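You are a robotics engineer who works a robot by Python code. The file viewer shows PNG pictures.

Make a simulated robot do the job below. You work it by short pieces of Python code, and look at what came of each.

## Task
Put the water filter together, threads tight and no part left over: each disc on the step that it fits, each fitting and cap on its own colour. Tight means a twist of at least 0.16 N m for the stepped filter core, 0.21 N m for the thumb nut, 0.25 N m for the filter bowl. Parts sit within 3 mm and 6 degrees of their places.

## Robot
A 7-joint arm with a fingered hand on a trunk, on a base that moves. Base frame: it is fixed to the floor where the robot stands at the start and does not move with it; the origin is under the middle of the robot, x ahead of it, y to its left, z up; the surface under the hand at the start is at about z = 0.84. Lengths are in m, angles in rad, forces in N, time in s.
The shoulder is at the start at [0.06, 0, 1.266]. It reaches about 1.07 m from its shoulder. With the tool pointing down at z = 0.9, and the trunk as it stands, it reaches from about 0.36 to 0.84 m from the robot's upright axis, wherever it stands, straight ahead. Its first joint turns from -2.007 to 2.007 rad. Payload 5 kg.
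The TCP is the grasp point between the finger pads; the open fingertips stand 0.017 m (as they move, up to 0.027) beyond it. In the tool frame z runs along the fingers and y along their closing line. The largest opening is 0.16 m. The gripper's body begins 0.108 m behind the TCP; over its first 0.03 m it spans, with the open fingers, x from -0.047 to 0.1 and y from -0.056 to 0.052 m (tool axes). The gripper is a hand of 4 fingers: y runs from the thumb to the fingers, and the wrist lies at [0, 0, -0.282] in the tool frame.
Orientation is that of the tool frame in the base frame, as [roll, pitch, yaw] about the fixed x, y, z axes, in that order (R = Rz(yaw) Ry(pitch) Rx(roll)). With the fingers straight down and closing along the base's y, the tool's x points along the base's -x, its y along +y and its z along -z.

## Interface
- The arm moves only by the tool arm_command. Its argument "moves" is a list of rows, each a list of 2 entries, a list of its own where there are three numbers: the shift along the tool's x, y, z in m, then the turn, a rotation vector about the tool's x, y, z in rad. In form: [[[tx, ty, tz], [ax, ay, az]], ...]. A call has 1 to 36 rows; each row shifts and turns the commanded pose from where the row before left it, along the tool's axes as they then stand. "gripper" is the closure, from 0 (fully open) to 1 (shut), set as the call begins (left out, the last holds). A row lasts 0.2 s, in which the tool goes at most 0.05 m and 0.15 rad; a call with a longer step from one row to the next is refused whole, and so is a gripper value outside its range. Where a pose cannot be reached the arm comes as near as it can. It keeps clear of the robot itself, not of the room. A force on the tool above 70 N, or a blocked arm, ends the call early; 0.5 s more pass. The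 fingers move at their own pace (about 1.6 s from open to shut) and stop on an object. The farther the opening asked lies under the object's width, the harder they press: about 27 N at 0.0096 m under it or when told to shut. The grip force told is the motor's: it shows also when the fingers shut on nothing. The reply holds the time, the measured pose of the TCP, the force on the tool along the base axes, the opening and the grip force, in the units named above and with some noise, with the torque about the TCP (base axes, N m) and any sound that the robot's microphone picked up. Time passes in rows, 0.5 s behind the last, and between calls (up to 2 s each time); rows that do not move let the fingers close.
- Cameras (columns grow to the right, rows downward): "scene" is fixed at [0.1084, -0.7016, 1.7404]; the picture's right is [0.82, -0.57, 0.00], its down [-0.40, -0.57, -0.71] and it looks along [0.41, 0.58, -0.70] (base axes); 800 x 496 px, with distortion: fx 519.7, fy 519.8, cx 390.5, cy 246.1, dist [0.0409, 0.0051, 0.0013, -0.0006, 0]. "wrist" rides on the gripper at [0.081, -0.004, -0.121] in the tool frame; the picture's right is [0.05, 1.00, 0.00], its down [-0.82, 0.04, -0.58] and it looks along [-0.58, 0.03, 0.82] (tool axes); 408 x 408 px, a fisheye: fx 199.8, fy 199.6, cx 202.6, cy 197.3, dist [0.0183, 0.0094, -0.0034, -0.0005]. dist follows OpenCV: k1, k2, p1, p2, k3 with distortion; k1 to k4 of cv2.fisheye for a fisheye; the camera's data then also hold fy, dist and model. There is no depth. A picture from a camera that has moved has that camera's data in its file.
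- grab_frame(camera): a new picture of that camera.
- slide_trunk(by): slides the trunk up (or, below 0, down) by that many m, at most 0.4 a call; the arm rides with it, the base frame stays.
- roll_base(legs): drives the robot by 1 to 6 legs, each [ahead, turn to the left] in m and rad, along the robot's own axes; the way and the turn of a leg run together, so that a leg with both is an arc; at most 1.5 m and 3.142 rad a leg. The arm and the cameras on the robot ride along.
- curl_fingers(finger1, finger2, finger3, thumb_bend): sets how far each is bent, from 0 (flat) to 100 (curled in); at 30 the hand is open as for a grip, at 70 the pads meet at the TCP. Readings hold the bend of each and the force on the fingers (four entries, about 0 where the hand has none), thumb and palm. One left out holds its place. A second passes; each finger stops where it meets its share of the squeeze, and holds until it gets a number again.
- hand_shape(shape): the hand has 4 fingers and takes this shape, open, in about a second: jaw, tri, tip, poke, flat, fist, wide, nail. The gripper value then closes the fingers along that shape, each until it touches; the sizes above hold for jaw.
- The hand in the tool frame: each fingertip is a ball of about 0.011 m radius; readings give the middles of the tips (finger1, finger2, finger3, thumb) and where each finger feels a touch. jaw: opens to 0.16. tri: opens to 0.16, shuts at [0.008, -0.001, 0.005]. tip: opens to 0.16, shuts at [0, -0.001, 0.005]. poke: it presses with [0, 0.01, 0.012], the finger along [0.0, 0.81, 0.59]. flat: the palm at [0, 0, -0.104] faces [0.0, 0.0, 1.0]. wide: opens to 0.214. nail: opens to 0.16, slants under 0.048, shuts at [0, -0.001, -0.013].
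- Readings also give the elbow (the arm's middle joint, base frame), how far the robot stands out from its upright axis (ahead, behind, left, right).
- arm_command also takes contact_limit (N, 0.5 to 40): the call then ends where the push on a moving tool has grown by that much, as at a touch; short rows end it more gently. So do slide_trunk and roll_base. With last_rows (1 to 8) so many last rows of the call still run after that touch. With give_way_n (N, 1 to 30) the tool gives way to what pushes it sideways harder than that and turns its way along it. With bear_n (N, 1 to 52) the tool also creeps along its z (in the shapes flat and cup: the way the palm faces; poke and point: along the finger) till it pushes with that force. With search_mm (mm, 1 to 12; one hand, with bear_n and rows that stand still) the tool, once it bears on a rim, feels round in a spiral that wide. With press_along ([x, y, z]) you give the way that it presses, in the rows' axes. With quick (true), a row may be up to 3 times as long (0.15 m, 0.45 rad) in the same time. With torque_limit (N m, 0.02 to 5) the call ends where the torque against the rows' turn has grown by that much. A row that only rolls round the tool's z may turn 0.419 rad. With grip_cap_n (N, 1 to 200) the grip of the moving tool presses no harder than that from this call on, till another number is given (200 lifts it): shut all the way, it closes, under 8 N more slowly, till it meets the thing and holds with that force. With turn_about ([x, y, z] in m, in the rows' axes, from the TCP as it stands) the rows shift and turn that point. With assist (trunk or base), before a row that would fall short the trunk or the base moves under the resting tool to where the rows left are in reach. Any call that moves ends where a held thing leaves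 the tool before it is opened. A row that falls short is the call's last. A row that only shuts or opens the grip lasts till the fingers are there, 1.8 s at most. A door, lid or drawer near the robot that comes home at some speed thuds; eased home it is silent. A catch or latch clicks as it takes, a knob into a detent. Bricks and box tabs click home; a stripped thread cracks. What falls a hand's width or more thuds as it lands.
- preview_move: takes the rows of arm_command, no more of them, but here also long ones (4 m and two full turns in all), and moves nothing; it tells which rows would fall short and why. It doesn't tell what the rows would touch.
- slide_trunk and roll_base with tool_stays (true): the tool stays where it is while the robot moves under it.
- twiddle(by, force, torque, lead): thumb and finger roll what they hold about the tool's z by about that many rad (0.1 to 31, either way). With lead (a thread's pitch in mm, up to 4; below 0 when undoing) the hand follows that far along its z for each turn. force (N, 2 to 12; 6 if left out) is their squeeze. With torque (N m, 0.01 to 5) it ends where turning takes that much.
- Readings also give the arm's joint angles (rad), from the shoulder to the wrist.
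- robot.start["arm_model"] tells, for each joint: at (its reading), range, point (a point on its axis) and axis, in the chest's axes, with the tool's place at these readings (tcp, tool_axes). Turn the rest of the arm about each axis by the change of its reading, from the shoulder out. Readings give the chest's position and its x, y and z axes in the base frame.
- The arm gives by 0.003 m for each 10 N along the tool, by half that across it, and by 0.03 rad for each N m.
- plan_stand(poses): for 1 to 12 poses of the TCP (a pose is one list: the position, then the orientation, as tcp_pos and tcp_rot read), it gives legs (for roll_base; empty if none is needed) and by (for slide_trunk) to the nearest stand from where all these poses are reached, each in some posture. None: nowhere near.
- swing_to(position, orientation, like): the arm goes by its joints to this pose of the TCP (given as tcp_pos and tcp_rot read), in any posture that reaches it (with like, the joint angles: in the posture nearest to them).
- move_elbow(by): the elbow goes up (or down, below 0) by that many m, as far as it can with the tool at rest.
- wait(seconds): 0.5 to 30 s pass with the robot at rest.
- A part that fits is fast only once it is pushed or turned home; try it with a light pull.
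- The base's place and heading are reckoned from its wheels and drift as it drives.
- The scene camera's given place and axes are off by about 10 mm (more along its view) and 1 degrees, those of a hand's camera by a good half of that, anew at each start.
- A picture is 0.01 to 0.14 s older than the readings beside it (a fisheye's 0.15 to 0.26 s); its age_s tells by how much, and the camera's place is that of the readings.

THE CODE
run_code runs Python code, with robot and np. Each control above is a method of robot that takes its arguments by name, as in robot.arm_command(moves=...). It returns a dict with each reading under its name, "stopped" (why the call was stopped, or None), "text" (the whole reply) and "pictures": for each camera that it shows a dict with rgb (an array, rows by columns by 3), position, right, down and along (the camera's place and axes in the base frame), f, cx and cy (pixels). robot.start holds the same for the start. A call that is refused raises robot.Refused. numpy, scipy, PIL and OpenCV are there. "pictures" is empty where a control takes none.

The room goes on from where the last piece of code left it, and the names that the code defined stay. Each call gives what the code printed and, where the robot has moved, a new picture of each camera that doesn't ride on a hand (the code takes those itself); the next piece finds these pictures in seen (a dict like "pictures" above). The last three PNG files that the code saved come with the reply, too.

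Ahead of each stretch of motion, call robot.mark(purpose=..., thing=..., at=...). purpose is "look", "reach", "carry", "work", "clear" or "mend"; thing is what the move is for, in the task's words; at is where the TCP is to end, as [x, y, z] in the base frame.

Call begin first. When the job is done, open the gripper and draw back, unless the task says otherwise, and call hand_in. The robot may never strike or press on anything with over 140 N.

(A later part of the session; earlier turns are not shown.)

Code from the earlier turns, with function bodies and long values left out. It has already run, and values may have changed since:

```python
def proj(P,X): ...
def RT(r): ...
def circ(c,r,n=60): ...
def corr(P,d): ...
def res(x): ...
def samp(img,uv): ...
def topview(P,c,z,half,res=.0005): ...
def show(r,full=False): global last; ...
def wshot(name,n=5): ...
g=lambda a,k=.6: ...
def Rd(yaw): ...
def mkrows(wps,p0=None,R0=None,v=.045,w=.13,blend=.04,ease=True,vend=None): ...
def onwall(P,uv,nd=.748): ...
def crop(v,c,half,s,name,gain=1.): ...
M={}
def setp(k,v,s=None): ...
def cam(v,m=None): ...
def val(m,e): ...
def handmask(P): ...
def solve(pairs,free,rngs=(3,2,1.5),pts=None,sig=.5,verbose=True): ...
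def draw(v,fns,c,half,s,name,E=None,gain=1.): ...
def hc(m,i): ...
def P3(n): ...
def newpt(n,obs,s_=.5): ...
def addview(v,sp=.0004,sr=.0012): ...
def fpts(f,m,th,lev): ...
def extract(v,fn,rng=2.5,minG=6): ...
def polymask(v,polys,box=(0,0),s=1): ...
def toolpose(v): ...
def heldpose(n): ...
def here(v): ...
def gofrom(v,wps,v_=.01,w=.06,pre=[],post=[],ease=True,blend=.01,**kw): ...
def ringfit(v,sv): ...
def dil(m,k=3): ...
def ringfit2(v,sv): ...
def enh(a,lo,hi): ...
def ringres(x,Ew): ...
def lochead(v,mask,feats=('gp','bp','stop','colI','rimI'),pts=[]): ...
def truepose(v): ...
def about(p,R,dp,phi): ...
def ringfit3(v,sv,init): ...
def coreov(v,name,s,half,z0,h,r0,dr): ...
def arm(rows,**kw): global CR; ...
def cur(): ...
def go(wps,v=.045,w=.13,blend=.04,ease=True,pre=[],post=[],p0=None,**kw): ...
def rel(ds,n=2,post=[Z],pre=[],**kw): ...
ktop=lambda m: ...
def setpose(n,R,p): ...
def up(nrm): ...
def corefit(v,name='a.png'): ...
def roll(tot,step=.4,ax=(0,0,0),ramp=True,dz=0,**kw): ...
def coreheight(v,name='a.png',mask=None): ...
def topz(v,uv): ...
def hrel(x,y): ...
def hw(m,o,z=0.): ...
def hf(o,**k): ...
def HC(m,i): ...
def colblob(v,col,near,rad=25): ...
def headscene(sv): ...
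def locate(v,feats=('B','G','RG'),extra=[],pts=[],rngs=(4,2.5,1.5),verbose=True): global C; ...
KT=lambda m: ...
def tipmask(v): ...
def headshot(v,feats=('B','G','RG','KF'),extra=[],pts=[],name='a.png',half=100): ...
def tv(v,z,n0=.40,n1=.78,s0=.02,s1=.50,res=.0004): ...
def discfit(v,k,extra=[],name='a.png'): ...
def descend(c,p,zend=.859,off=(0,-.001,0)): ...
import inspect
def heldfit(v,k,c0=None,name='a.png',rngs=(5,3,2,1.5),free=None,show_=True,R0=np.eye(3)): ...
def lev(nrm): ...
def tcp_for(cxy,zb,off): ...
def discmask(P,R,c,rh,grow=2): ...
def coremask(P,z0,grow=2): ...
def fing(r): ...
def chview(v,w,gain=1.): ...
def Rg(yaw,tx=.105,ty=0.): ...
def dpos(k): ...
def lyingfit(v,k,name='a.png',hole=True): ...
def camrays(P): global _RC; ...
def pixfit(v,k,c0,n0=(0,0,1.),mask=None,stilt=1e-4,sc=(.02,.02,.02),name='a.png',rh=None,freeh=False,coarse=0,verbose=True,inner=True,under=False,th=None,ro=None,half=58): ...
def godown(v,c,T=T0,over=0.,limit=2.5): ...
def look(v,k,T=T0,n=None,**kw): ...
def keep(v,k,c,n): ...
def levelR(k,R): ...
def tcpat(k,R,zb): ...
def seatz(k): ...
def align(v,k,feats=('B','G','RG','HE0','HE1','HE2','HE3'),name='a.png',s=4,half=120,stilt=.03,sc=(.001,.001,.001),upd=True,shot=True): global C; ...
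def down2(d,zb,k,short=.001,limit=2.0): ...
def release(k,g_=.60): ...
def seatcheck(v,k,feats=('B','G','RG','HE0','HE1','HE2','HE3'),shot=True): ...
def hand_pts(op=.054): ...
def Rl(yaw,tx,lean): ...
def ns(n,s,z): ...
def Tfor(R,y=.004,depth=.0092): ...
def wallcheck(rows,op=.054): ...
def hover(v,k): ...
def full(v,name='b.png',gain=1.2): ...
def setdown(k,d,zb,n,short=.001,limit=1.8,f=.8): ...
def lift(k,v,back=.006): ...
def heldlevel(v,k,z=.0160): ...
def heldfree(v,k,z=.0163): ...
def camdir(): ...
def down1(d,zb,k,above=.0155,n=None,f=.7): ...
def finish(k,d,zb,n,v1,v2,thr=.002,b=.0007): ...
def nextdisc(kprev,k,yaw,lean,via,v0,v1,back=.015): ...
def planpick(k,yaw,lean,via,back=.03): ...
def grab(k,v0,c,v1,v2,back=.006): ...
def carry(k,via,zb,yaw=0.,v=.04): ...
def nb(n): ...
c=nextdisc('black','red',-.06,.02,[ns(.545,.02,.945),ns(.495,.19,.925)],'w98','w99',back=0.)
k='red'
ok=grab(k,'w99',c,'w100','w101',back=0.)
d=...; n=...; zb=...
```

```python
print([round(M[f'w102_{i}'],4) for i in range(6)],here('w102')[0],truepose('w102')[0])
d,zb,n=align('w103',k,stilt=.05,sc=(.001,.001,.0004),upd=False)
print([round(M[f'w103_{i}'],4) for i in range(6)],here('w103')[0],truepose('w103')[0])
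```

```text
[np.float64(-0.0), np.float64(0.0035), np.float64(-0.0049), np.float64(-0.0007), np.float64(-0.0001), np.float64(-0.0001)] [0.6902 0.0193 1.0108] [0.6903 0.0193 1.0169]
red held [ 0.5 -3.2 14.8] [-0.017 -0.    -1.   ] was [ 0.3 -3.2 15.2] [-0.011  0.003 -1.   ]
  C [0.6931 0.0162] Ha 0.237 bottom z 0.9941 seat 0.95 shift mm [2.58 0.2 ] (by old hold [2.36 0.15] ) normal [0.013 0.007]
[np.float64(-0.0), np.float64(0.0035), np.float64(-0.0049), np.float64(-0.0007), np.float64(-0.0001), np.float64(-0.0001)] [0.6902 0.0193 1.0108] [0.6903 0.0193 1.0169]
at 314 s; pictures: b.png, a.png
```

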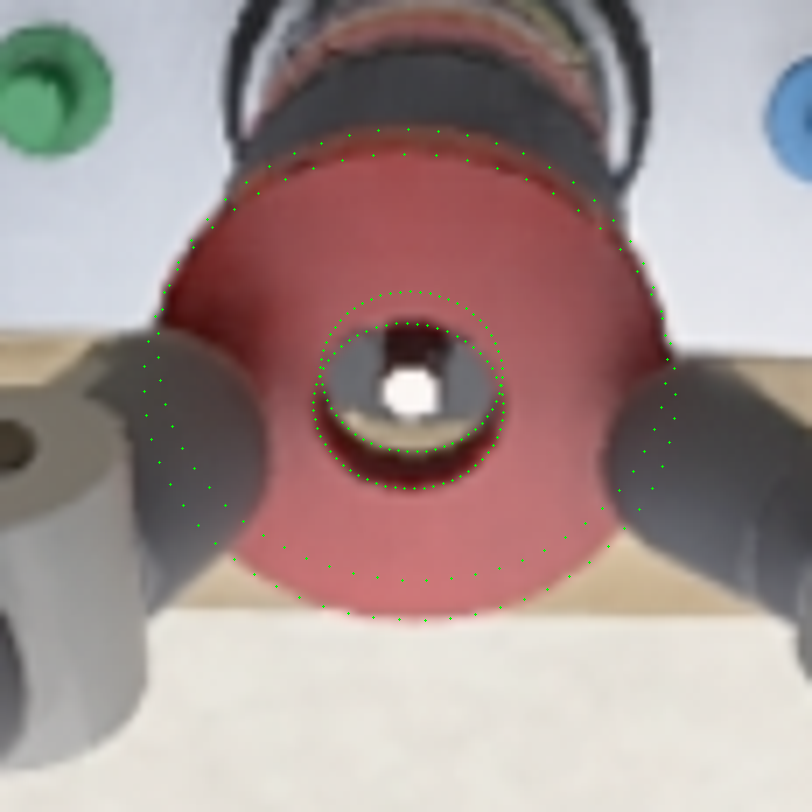

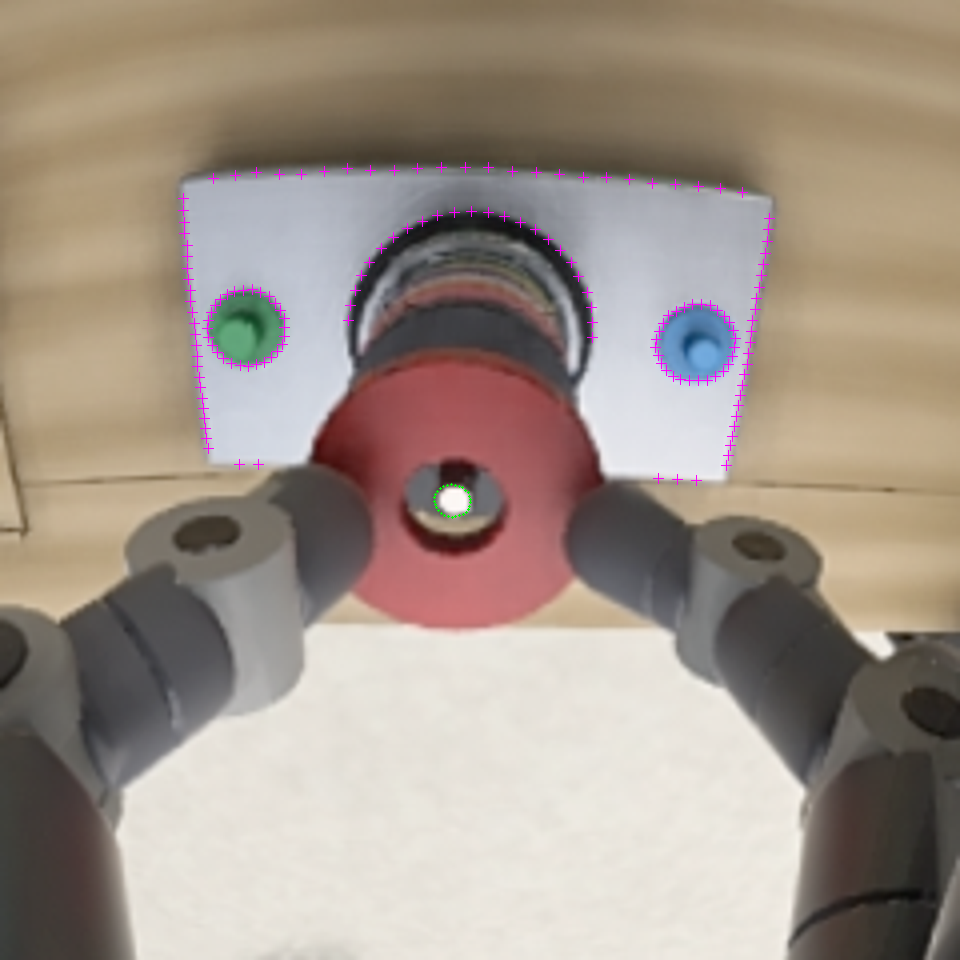

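```python
r=show(robot.wait(seconds=.5))
d,zb,n=align('w104',k,stilt=.05,sc=(.001,.001,.0004),upd=False)
print([round(M[f'w104_{i}'],4) for i in range(6)],here('w104')[0],truepose('w104')[0])
```

```text
t 314.9 pos [0.6892, 0.0199, 1.0113] rot [-3.137, 0.006, -2.904] F [-0.1, -0.1, 0.1] M [0.03, 0.0, 0.01] op 0.0342 gf 5.1  
   > mean force: [0.25, 0.11, -0.21]
   > touch: [-, [0.0003, 0.0256, 0.0183], -, [-0.0022, -0.0325, 0.0176]]
   > stops so far: 1
red held [ 0.5 -3.2 14.7] [-0.012  0.006 -1.   ] was [ 0.3 -3.2 15.2] [-0.011  0.003 -1.   ]
  C [0.6926 0.0162] Ha 0.238 bottom z 0.9896 seat 0.95 shift mm [ 2.62 -0.23] (by old hold [ 2.38 -0.3 ] ) normal [0.004 0.012]
[np.float64(-0.0), np.float64(0.0), np.float64(-0.0), np.float64(0.0003), np.float64(0.0001), np.float64(0.0001)] [0.6897 0.0198 1.0123] [0.6897 0.0198 1.0123]
at 315 s; pictures: scene, b.png, a.png
```

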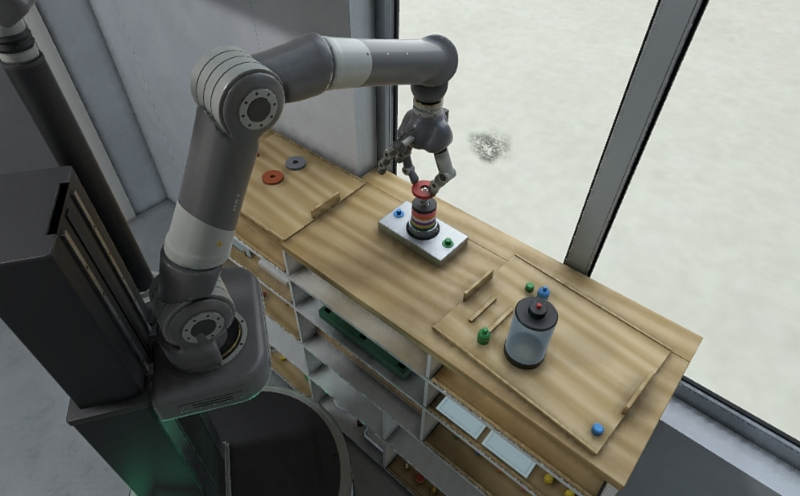

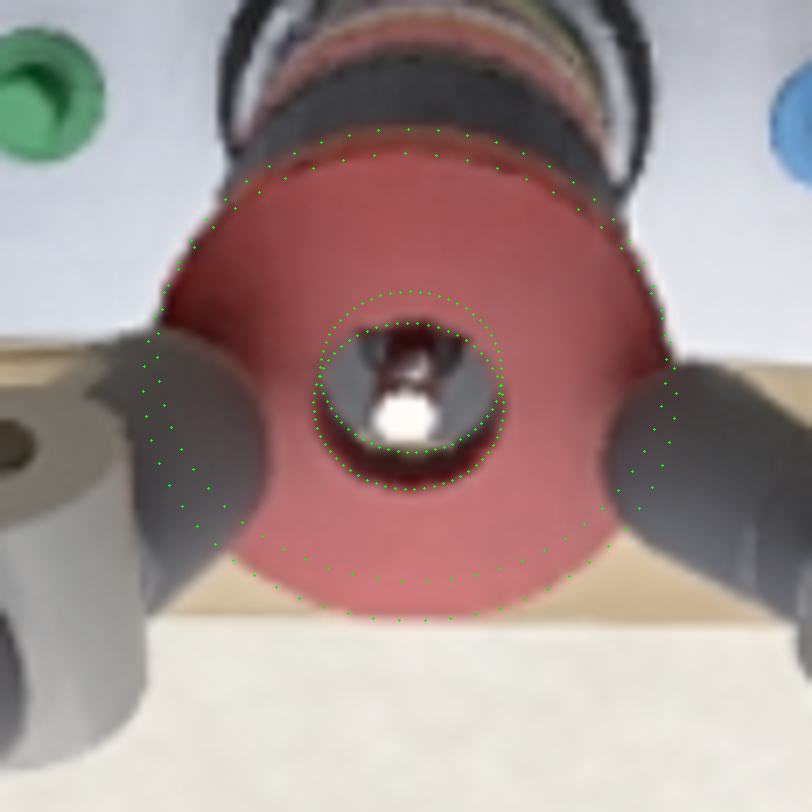

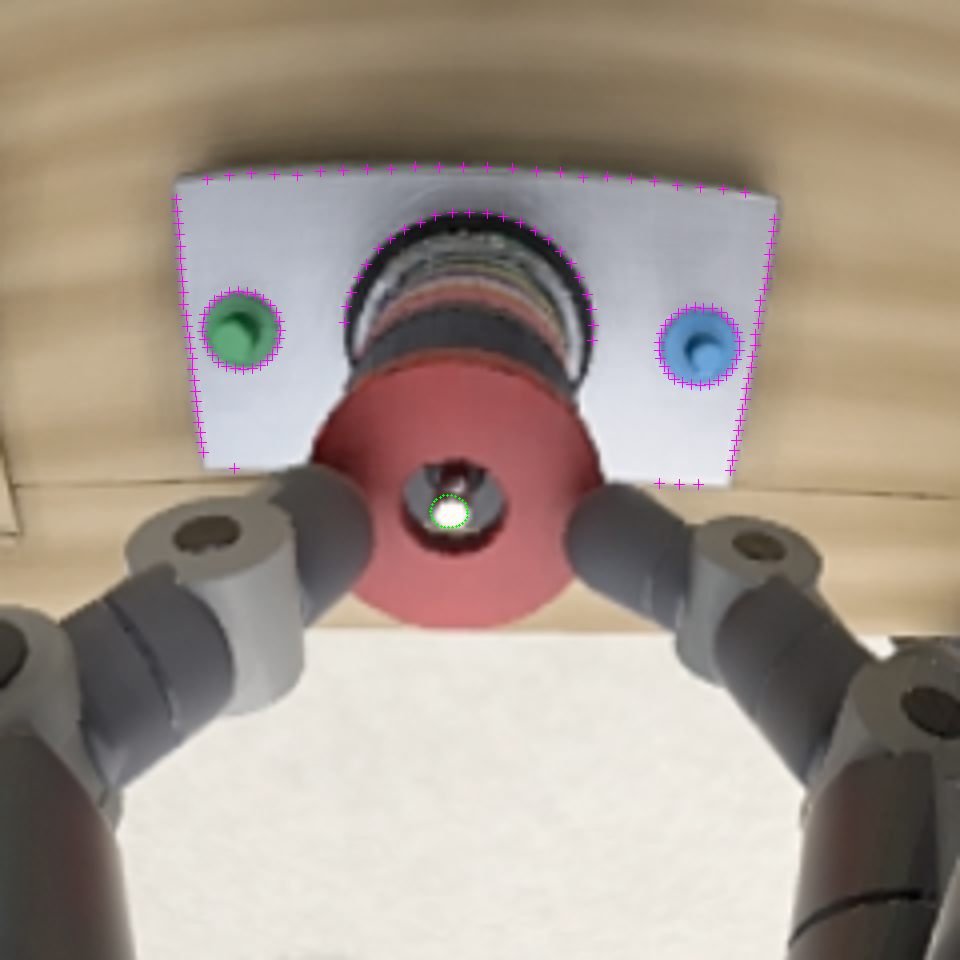

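```python
exec(inspect.getsource(carry).replace('post=[Z]','post=[Z,Z]'))
exec(inspect.getsource(down1).replace('rows+[Z]','rows+[Z,Z]'))
d,zb,n=finish(k,d,zb,None,'w105','w106',b=.0006)
```

```text
t 316.3 pos [0.6921, 0.0181, 0.9862] rot [-3.137, 0.006, -2.906] F [0.1, -0.2, -0.3] M [0.03, 0.02, 0.02] op 0.0342 gf 4.9  
   > mean force: [-0.36, -0.03, -0.21]
   > touch: [-, [0.0006, 0.0264, 0.0176], -, [-0.0019, -0.0319, 0.0171]]
   > stops so far: 1
  tips [-0.0005, 0.027, 0.0052] [0.0005, -0.0289, 0.0047] spare z 0.0013 ff [0.0, 3.3, 0.0, 0.0, 3.5, 0.1] touch [None, [0.0006, 0.0264, 0.0176], None, [-0.0019, -0.0319, 0.0171]]
red held [ 0.6 -3.2 14.8] [-0.017 -0.002 -1.   ] was [ 0.3 -3.2 15.2] [-0.011  0.003 -1.   ]
  C [0.6924 0.0159] Ha 0.24 bottom z 0.9643 seat 0.95 shift mm [0.01 0.83] (by old hold [-0.32  0.77] ) normal [0.011 0.005]
t 318.1 pos [0.692, 0.02, 0.9744] rot [-3.137, 0.006, -2.904] F [0.0, 0.0, 0.3] M [0.01, -0.02, -0.02] op 0.0343 gf 4.7 STOP: stopped in row 6: the force on the tool changed by as much as was asked; the commanded pose now lies on the row's line, as far along as the tool got
   > touch: [-, [0.0009, 0.0256, 0.0176], -, [-0.0009, -0.0307, 0.0171]]
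   > stops so far: 1
   > stopped in row 6: the force on the tool changed by as much as was asked; the commanded pose now lies on the row's line, as far along as the tool got
  tips [-0.0005, 0.027, 0.0052] [0.0005, -0.0289, 0.0047] spare z 0.0013 ff [0.1, 4.0, 0.0, 0.0, 4.1, 0.0] touch [None, [0.0009, 0.0256, 0.0176], None, [-0.0009, -0.0307, 0.0171]]
red held [ 0.5 -3.3 14.7] [-0.04  -0.002 -0.999] was [ 0.3 -3.2 15.2] [-0.011  0.003 -1.   ]
  C [0.6928 0.0159] Ha 0.24 bottom z 0.952 seat 0.95 shift mm [ 0.21 -0.18] (by old hold [-0.16 -0.35] ) normal [0.034 0.01 ]
at 318 s; pictures: scene, b.png, a.png
```

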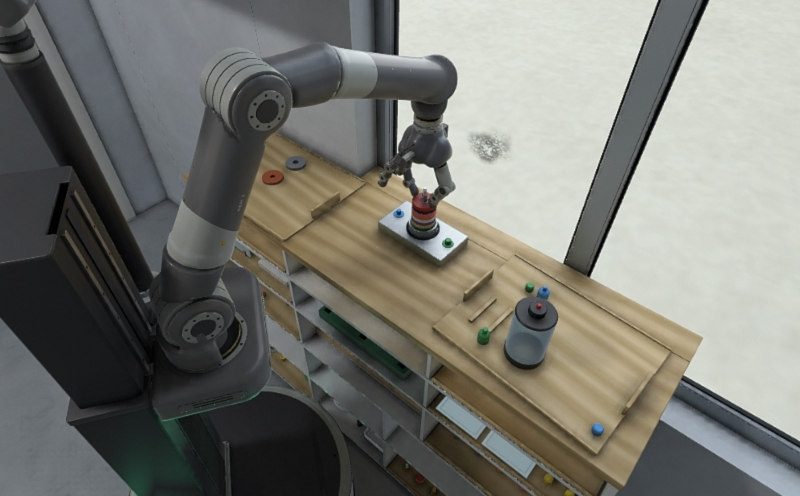

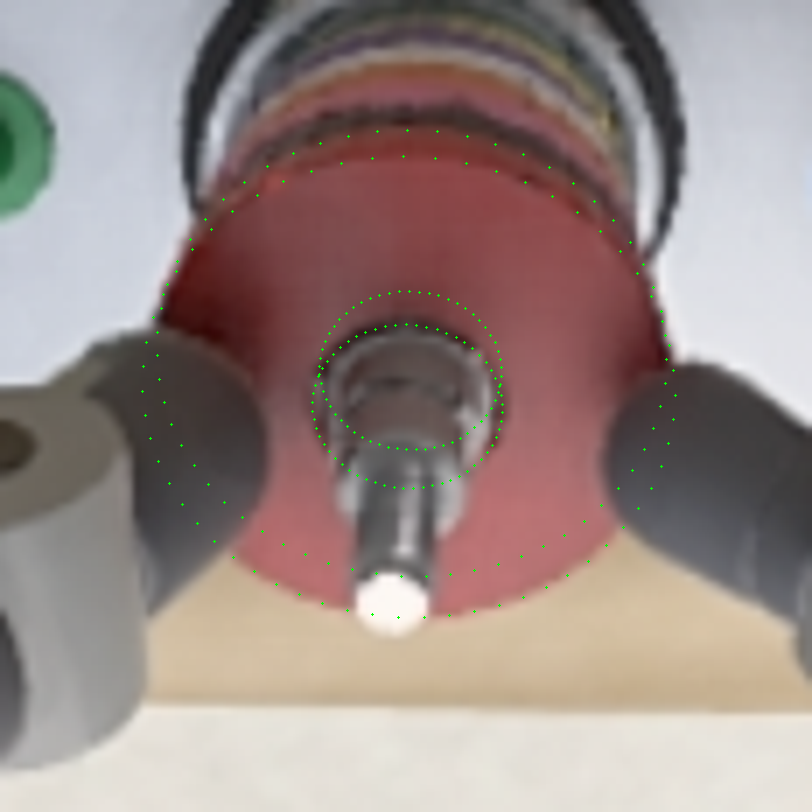

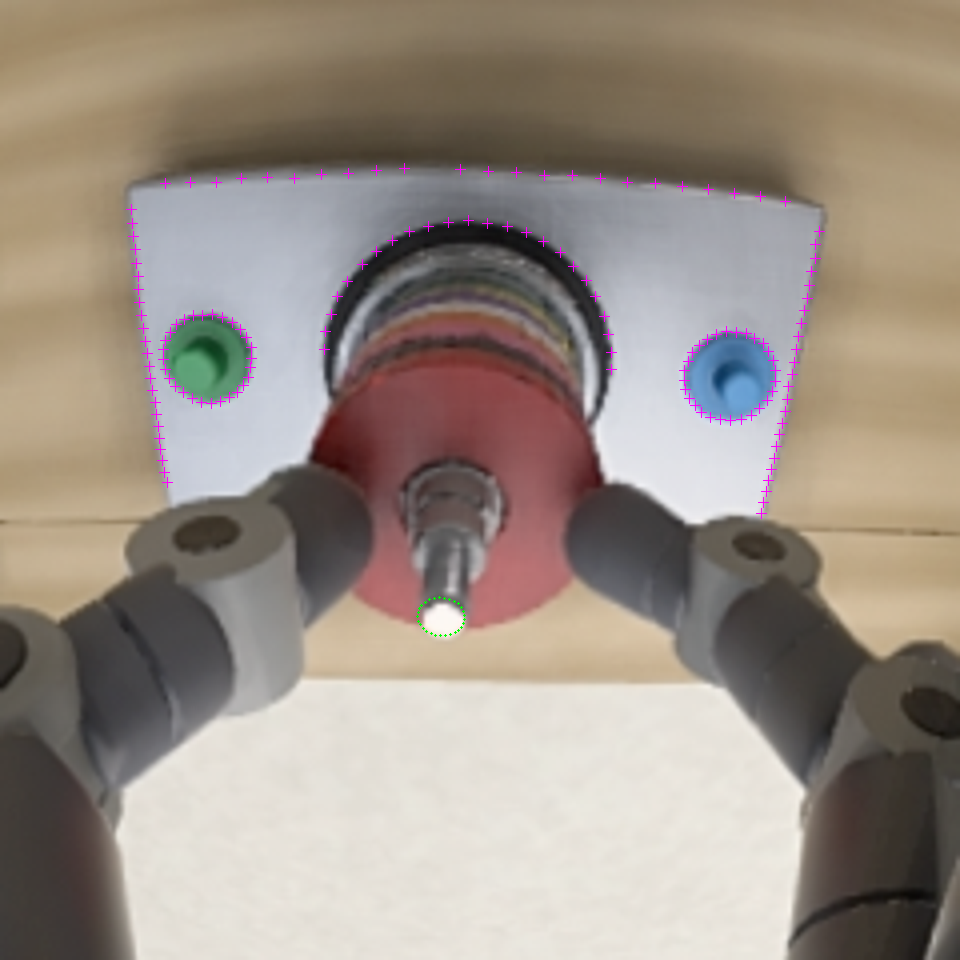

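```python
exec(inspect.getsource(nextdisc).replace('post=[Z]','post=[Z,Z]'))
c=nextdisc('red','grey',.27-np.radians(5),.10,[ns(.605,.04,.945),ns(.625,.17,.925)],'w107','w108',back=.015);k='grey'
P=cam('w108');print(proj(P,np.array([.489,.5525,.86]))*2.5)
```

```text
t 319.9 pos [0.691, 0.0187, 0.983] rot [-3.137, 0.006, -2.906] F [-1.1, -0.2, -0.3] M [-0.02, -0.06, 0.03] op 0.0443 gf 0.0  
   > stops so far: 1
  tips [0.0002, 0.0323, 0.0074] [0.0005, -0.0357, 0.0041] spare z -0.015 ff [0.1, 0.1, 0.0, 0.1, 0.0, 0.0] touch None
red C [0.691  0.0163] Ha 0.238 top z 0.962 want 0.958 off mm [-1.1 -0.2] tilt deg [2.1 0.7]
max n beside wall 0.719 rows 14 every row is in reach
t 323.3 pos [0.5611, 0.4567, 0.8878] rot [-3.122, 0.097, -2.957] F [0.2, 0.8, -0.4] M [0.04, 0.01, 0.03] op 0.0443 gf 0.1  
   > mean force: [0.04, 0.15, -0.5]
   > stops so far: 1
  tips [0.0002, 0.0323, 0.0074] [0.0005, -0.0357, 0.0041] spare z -0.015 ff [0.0, 0.1, 0.1, 0.0, 0.1, 0.1] touch None
[0.3448, 0.1362, 1.3014] [-0.977, 0.654, 0.384, 1.414, -0.71, 1.269, -0.993]
grey: top in tool [-0.6 -6.6 32.1] normal in tool [-0.099 -0.021 -0.995] world n [-0. -0.] z 0.8564 | sd [0.53 0.1  0.9 ] [0. 0.] bias 0.13 blur 0.67 hole 17.5 rms 3.7
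[[846.2832 290.8826]]
at 323 s; pictures: scene, a.png, b.png, c.png
```

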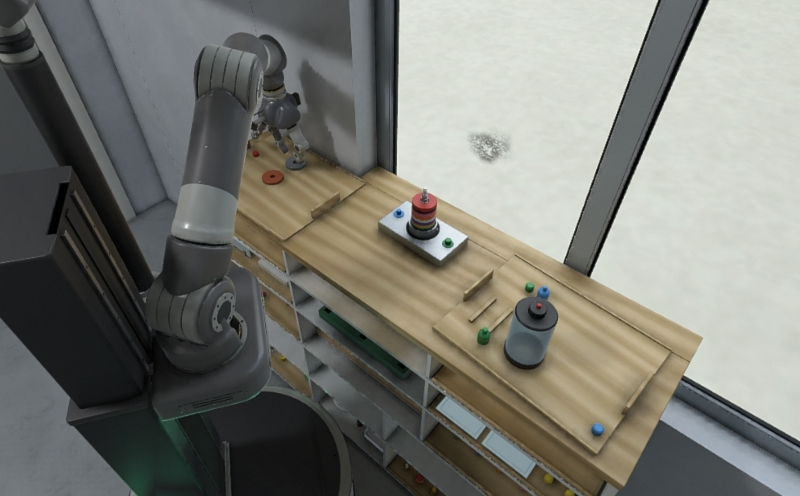

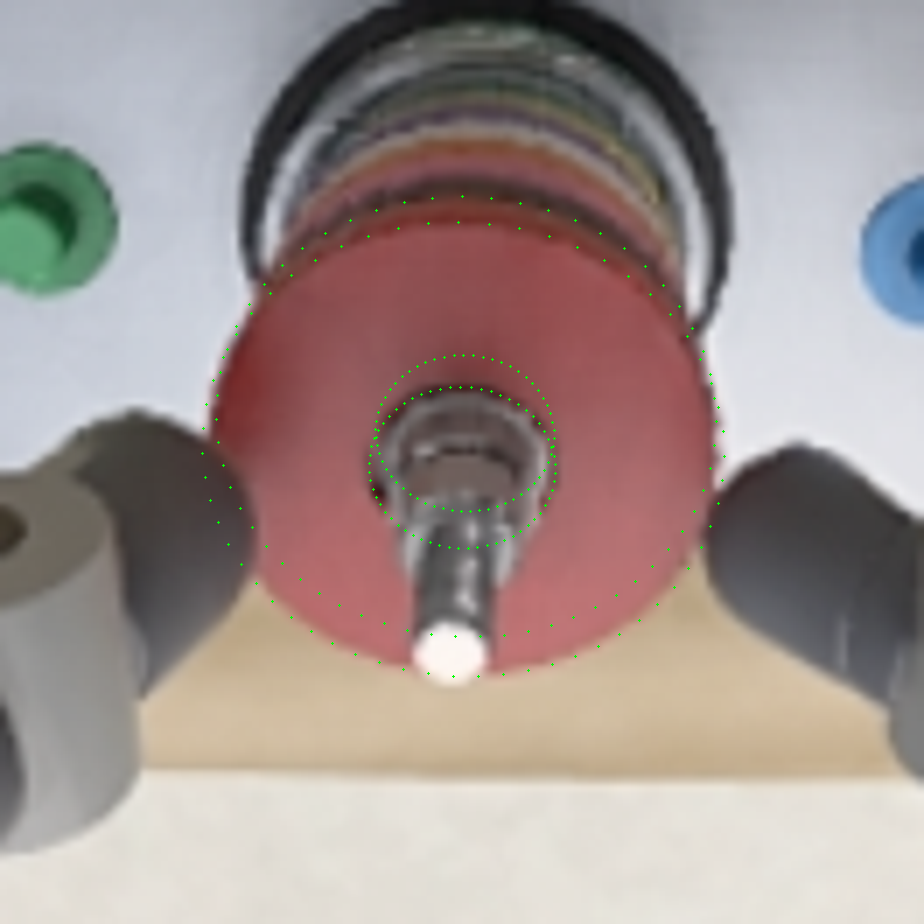

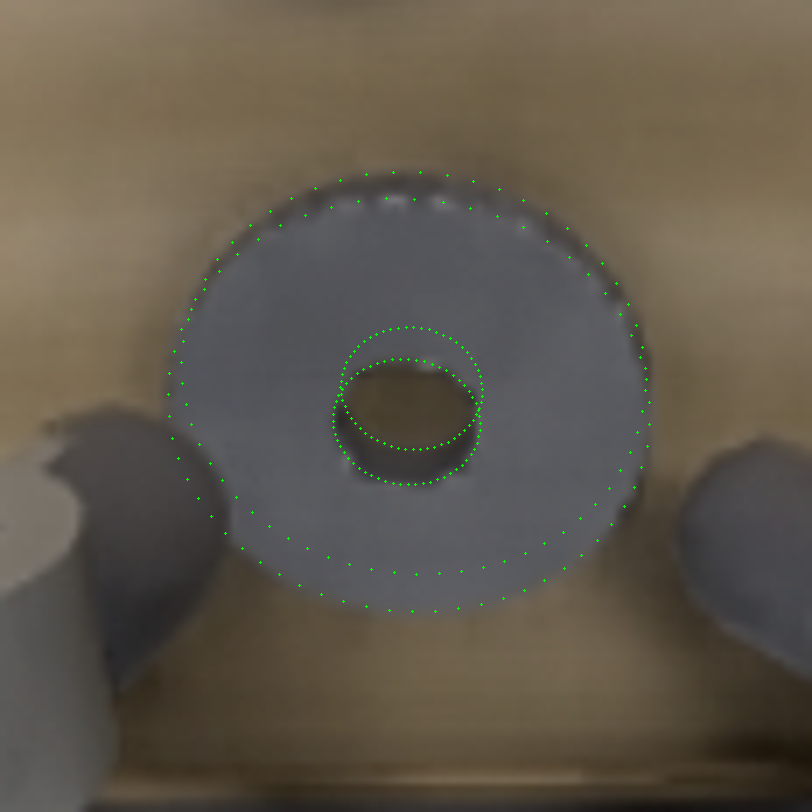

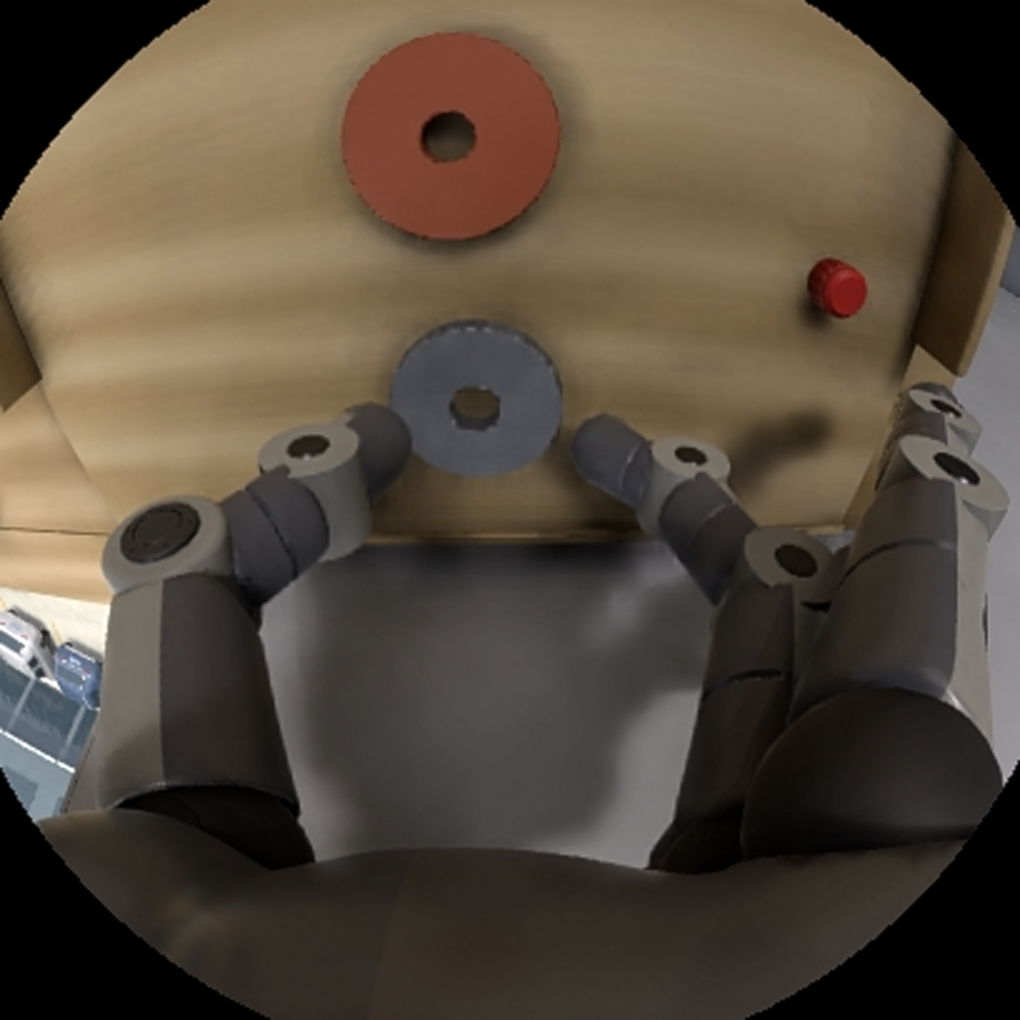

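```python
ok=grab(k,'w108',c,'w109','w110',back=0.001);print(ok)
if ok:
    r=carry(k,[ns(.635,.19,.92),ns(.615,.03,.96)],.998,yaw=.05)
    d,zb,n=align('w111',k,stilt=.05,sc=(.001,.001,.0004),name='c.png')
```

```text
move mm [  2.4  -0.5 -20.3]
t 325.1 pos [0.5621, 0.4546, 0.8692] rot [-3.12, 0.1, -2.954] F [0.3, 0.0, 1.0] M [-0.02, 0.01, -0.02] op 0.0443 gf 0.0 STOP: stopped in row 6: the force on the tool changed by as much as was asked; the commanded pose now lies on the row's line, as far along as the tool got
   > touch: [-, -, -, [-0.0002, -0.0321, 0.015]]
   > stops so far: 1
   > stopped in row 6: the force on the tool changed by as much as was asked; the commanded pose now lies on the row's line, as far along as the tool got
  tips [0.0002, 0.0323, 0.0074] [0.0005, -0.0357, 0.0041] spare z -0.015 ff [0.0, 0.0, 0.1, 0.0, 0.9, 0.1] touch [None, None, None, [-0.0002, -0.0321, 0.015]]
grey: top in tool [-0.6 -4.2 15.1] normal in tool [-0.1   -0.021 -0.995] world n [-0. -0.] z 0.8539 | sd [0.25 0.09 0.44] [0. 0.] bias -0.04 blur 0.69 hole 17.4 rms 3.6
t 326.7 pos [0.5622, 0.4549, 0.8714] rot [-3.123, 0.098, -2.954] F [0.1, 1.1, 3.9] M [0.08, 0.0, 0.02] op 0.0327 gf 4.8  
   > mean force: [-0.26, 0.48, 2.84]
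   > touch: [-, [-0.0004, 0.0237, 0.0173], -, [-0.0021, -0.0331, 0.0181]]
   > stops so far: 1
  tips [-0.0004, 0.0258, 0.0058] [-0.0003, -0.0299, 0.0038] spare z -0.002 ff [0.1, 6.2, 0.0, 0.1, 4.7, 0.1] touch [None, [-0.0004, 0.0237, 0.0173], None, [-0.0021, -0.0331, 0.0181]]
t 327.9 pos [0.5617, 0.455, 0.895] rot [-3.123, 0.099, -2.955] F [0.5, -0.6, 0.2] M [0.03, -0.01, 0.03] op 0.0327 gf 5.1  
   > touch: [-, [-0.0004, 0.0236, 0.0176], -, [-0.0027, -0.0332, 0.0177]]
   > stops so far: 1
  tips [-0.0004, 0.0258, 0.0058] [-0.0003, -0.0299, 0.0038] spare z -0.0001 ff [0.0, 4.3, 0.0, 0.1, 4.3, 0.0] touch [None, [-0.0004, 0.0236, 0.0176], None, [-0.0027, -0.0332, 0.0177]]
grey: top in tool [-4.7 -5.1 23.2] normal in tool [-0.027 -0.021 -0.999] world n [-0.07  -0.015] z 0.8715 | sd [0.57 0.13 0.91] [0.019 0.02 ] bias -0.12 blur 0.64 hole 17.4 rms 3.3
grey: top in tool [-1.2 -4.8 16.6] normal in tool [-0.044  0.008 -0.999] world n [-0.059  0.016] z 0.8778 | sd [0.24 0.11 0.36] [0.012 0.02 ] bias 0.19 blur 0.69 hole 17.4 rms 3.7
True
t 331.4 pos [0.6882, 0.0186, 1.0225] rot [3.135, 0.042, -2.91] F [-0.8, 0.5, -0.4] M [0.01, 0.0, 0.01] op 0.0327 gf 5.1  
   > mean force: [0.03, 0.12, -0.33]
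   > touch: [-, [-0.0005, 0.0236, 0.0176], -, [-0.0035, -0.0345, 0.0185]]
   > stops so far: 1
  tips [-0.0004, 0.0258, 0.0058] [-0.0003, -0.0299, 0.0038] spare z -0.0001 ff [0.0, 3.8, 0.0, 0.1, 3.9, 0.1] touch [None, [-0.0005, 0.0236, 0.0176], None, [-0.0035, -0.0345, 0.0185]]
grey held [-1.5 -5.  15.7] [-0.026 -0.017 -1.   ] was [-1.2 -4.8 16.6] [-0.044  0.008 -0.999]
  C [0.6926 0.0146] Ha 0.24 bottom z 0.999 seat 0.959 shift mm [1.71 0.27] (by old hold [2.06 0.4 ] ) normal [-0.01  -0.024]
at 331 s; pictures: scene, a.png, b.png, c.png
```

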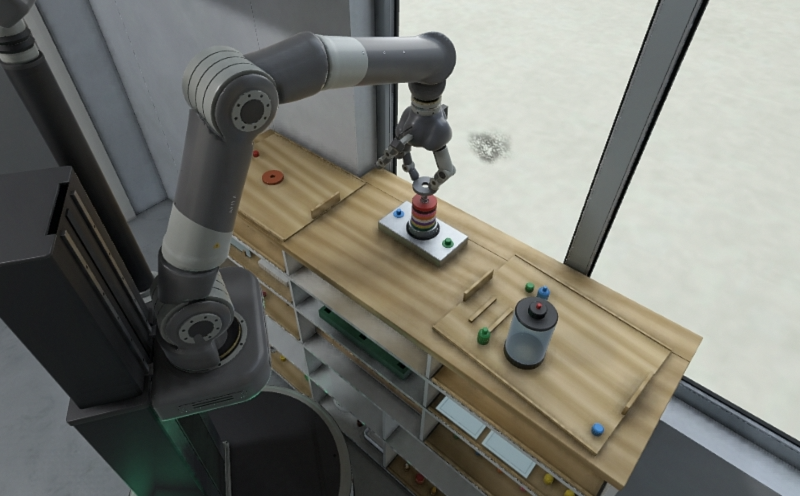

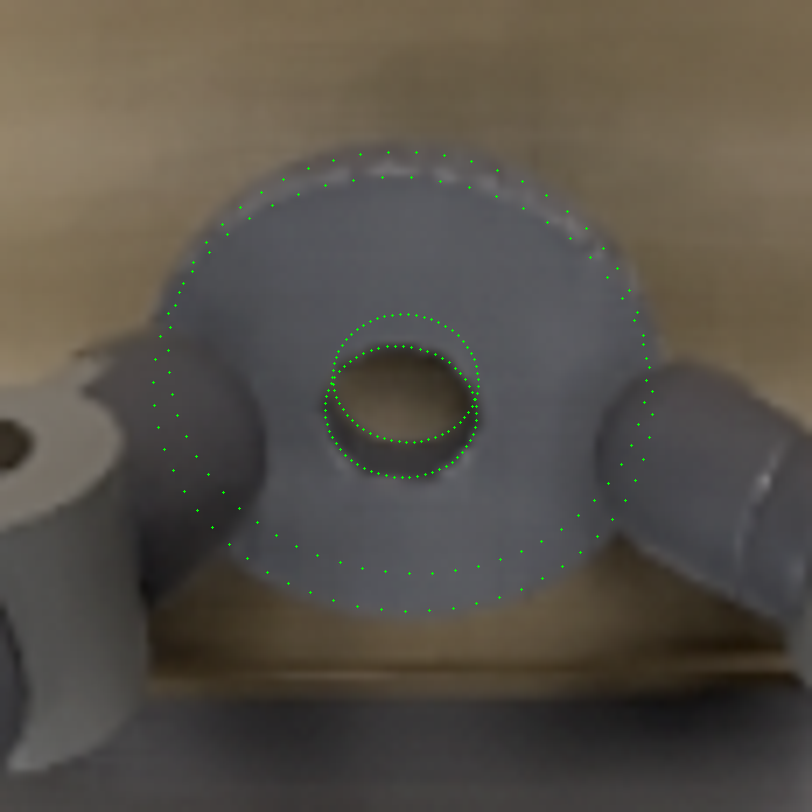

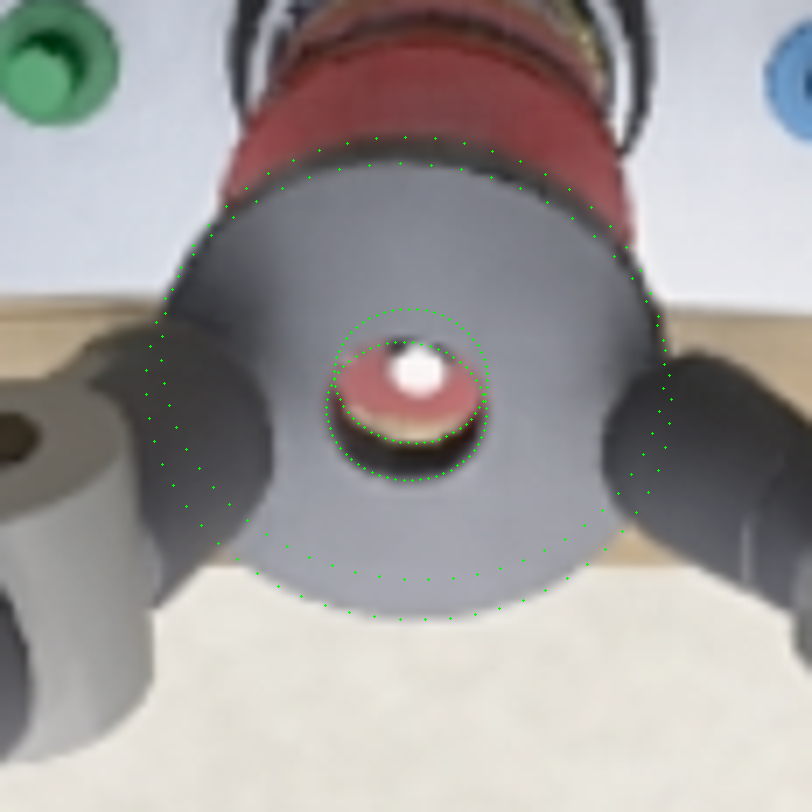

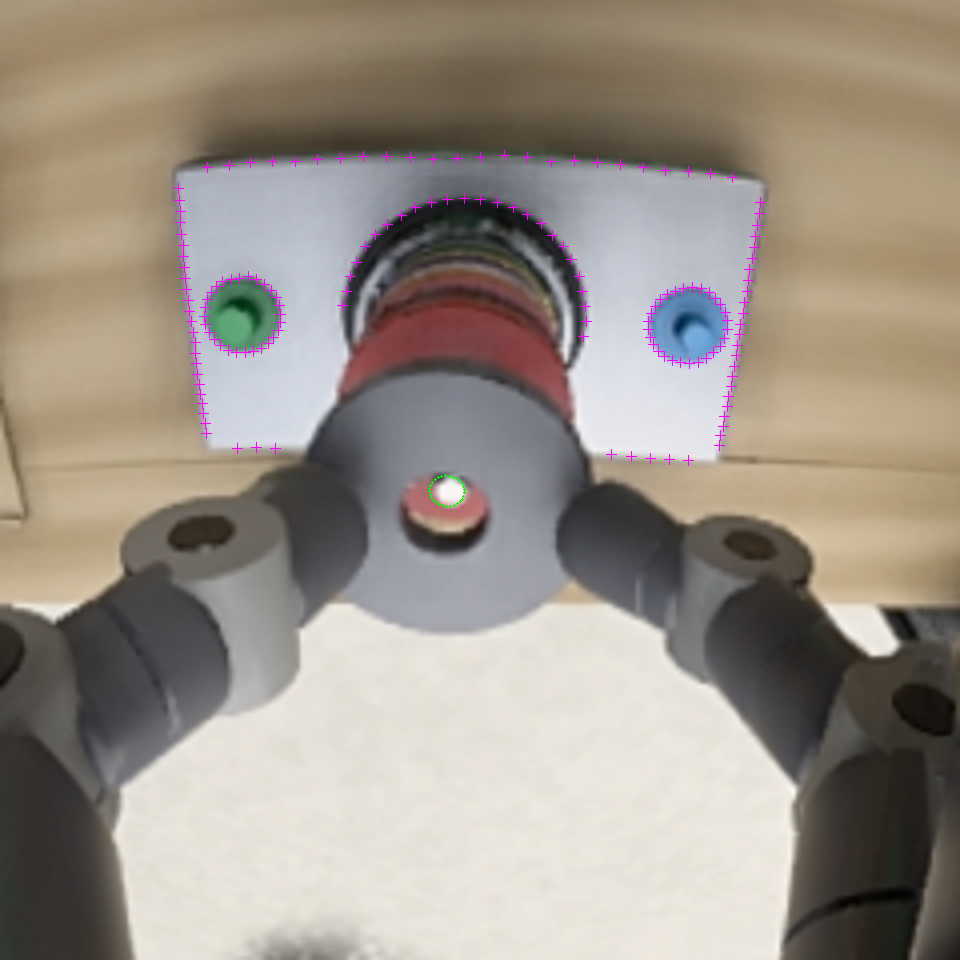

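```python
d,zb,n=finish(k,d,zb,nb(n),'w112','w113',b=.0004)
```

```text
t 332.9 pos [0.6898, 0.0194, 0.9984] rot [-3.139, 0.018, -2.911] F [0.4, 0.1, 0.0] M [-0.05, 0.0, -0.03] op 0.0327 gf 5.1  
   > mean force: [0.3, 0.07, -0.23]
   > touch: [-, [-0.001, 0.0252, 0.0175], -, [-0.0031, -0.0338, 0.0192]]
   > stops so far: 1
  tips [-0.0004, 0.0258, 0.0058] [-0.0003, -0.0299, 0.0038] spare z -0.0001 ff [0.1, 3.9, 0.0, 0.0, 3.8, 0.1] touch [None, [-0.001, 0.0252, 0.0175], None, [-0.0031, -0.0338, 0.0192]]
grey held [-1.2 -4.9 15.2] [-0.039 -0.018 -0.999] was [-1.5 -5.  15.7] [-0.026 -0.017 -1.   ]
  C [0.6926 0.0173] Ha 0.239 bottom z 0.9744 seat 0.959 shift mm [-0.19  0.54] (by old hold [-0.61  0.57] ) normal [ 0.023 -0.01 ]
t 335.1 pos [0.6885, 0.0203, 0.9836] rot [-3.138, 0.02, -2.913] F [0.4, 0.0, 0.0] M [-0.01, -0.01, 0.03] op 0.0327 gf 5.1 STOP: stopped in row 7: the force on the tool changed by as much as was asked; the commanded pose now lies on the row's line, as far along as the tool got
   > touch: [-, [-0.0014, 0.0249, 0.0184], -, [-0.0013, -0.0337, 0.0172]]
   > stops so far: 1
   > stopped in row 7: the force on the tool changed by as much as was asked; the commanded pose now lies on the row's line, as far along as the tool got
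  tips [-0.0004, 0.0258, 0.0058] [-0.0003, -0.0299, 0.0038] spare z -0.0001 ff [0.1, 4.2, 0.0, 0.0, 5.0, 0.0] touch [None, [-0.0014, 0.0249, 0.0184], None, [-0.0013, -0.0337, 0.0172]]
grey held [-1.4 -4.8 15.2] [-0.054 -0.009 -0.998] was [-1.5 -5.  15.7] [-0.026 -0.017 -1.   ]
  C [0.6925 0.0163] Ha 0.241 bottom z 0.9607 seat 0.959 shift mm [0.65 0.09] (by old hold [0.36 0.12] ) normal [0.037 0.003]
at 335 s; pictures: scene, b.png, a.png
```

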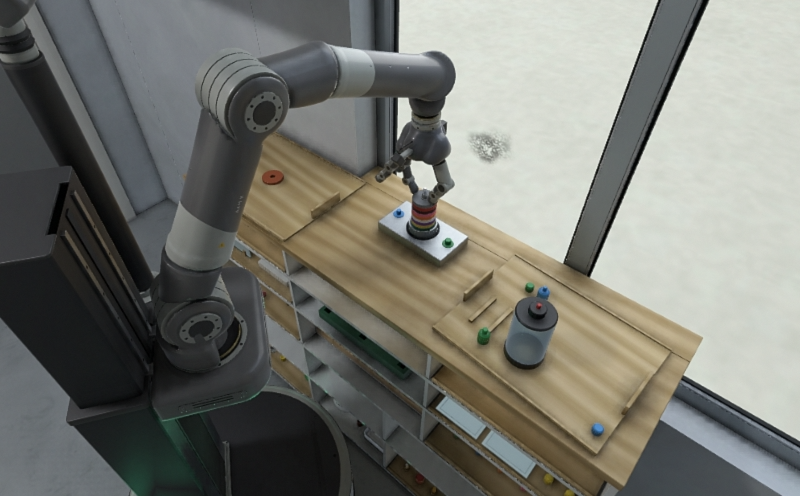

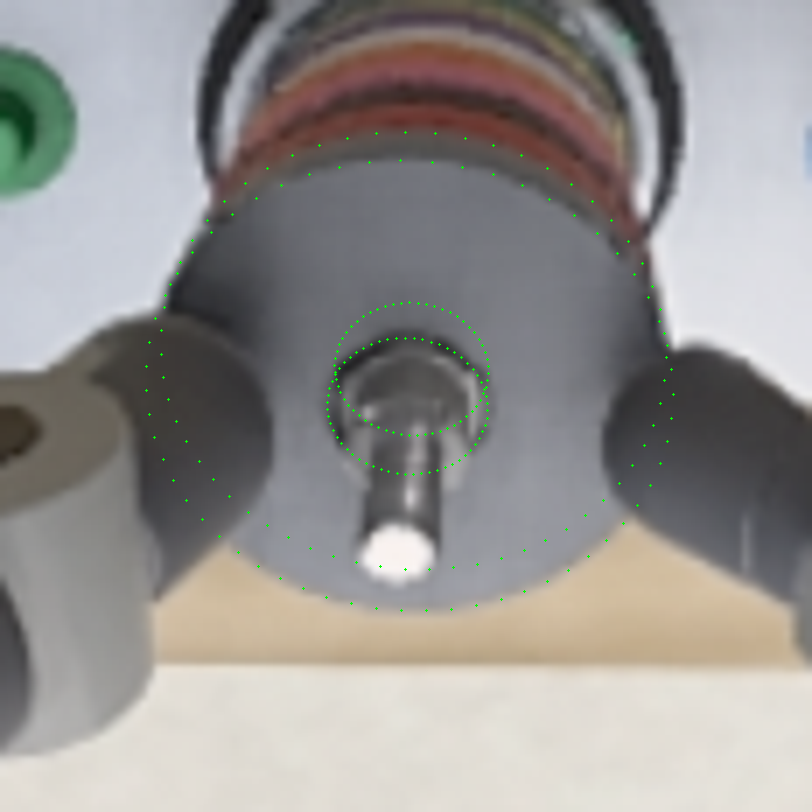

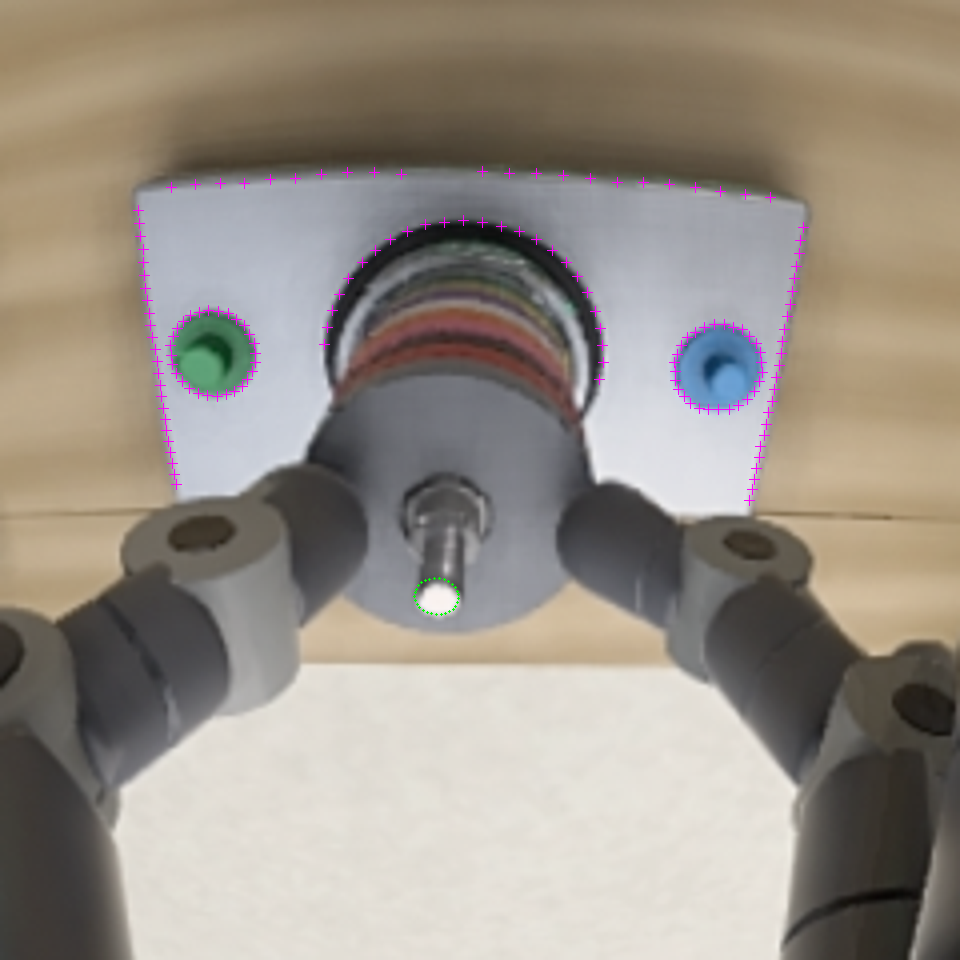

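```python
c=nextdisc('grey','brown',.27+np.radians(15),.02,[ns(.585,.02,.955),ns(.575,.17,.925)],'w114','w115',back=.0);k='brown'
```

```text
t 336.9 pos [0.6896, 0.0203, 0.9931] rot [-3.14, 0.02, -2.913] F [-0.2, 0.0, 0.2] M [0.0, -0.02, 0.01] op 0.0465 gf 0.0  
   > stops so far: 1
  tips [0.0, 0.0334, 0.0064] [0.0003, -0.0357, 0.0041] spare z -0.0126 ff [0.0, 0.0, 0.1, 0.0, 0.0, 0.0] touch None
grey C [0.691  0.0158] Ha 0.238 top z 0.9708 want 0.967 off mm [-1.4 -0.1] tilt deg [2.6 0.1]
max n beside wall 0.648 rows 14 every row is in reach
t 340.3 pos [0.4792, 0.432, 0.886] rot [-3.126, 0.02, -2.61] F [2.2, 0.3, 0.1] M [-0.02, 0.02, 0.0] op 0.0466 gf 0.1  
   > mean force: [0.17, 0.43, 0.13]
   > stops so far: 1
  tips [0.0, 0.0334, 0.0064] [0.0003, -0.0357, 0.0041] spare z -0.0126 ff [0.0, 0.1, 0.1, 0.1, 0.0, 0.0] touch None
[0.3266, 0.1067, 1.3331] [-0.888, 0.546, 0.538, 1.635, -0.677, 1.223, -1.236]
brown: top in tool [-0.3 -6.2 31.3] normal in tool [-0.019 -0.014 -1.   ] world n [-0. -0.] z 0.8549 | sd [0.41 0.19 0.91] [0. 0.] bias 0.11 blur 0.67 hole 14.4 rms 3.5
at 340 s; pictures: scene, a.png, b.png, c.png
```

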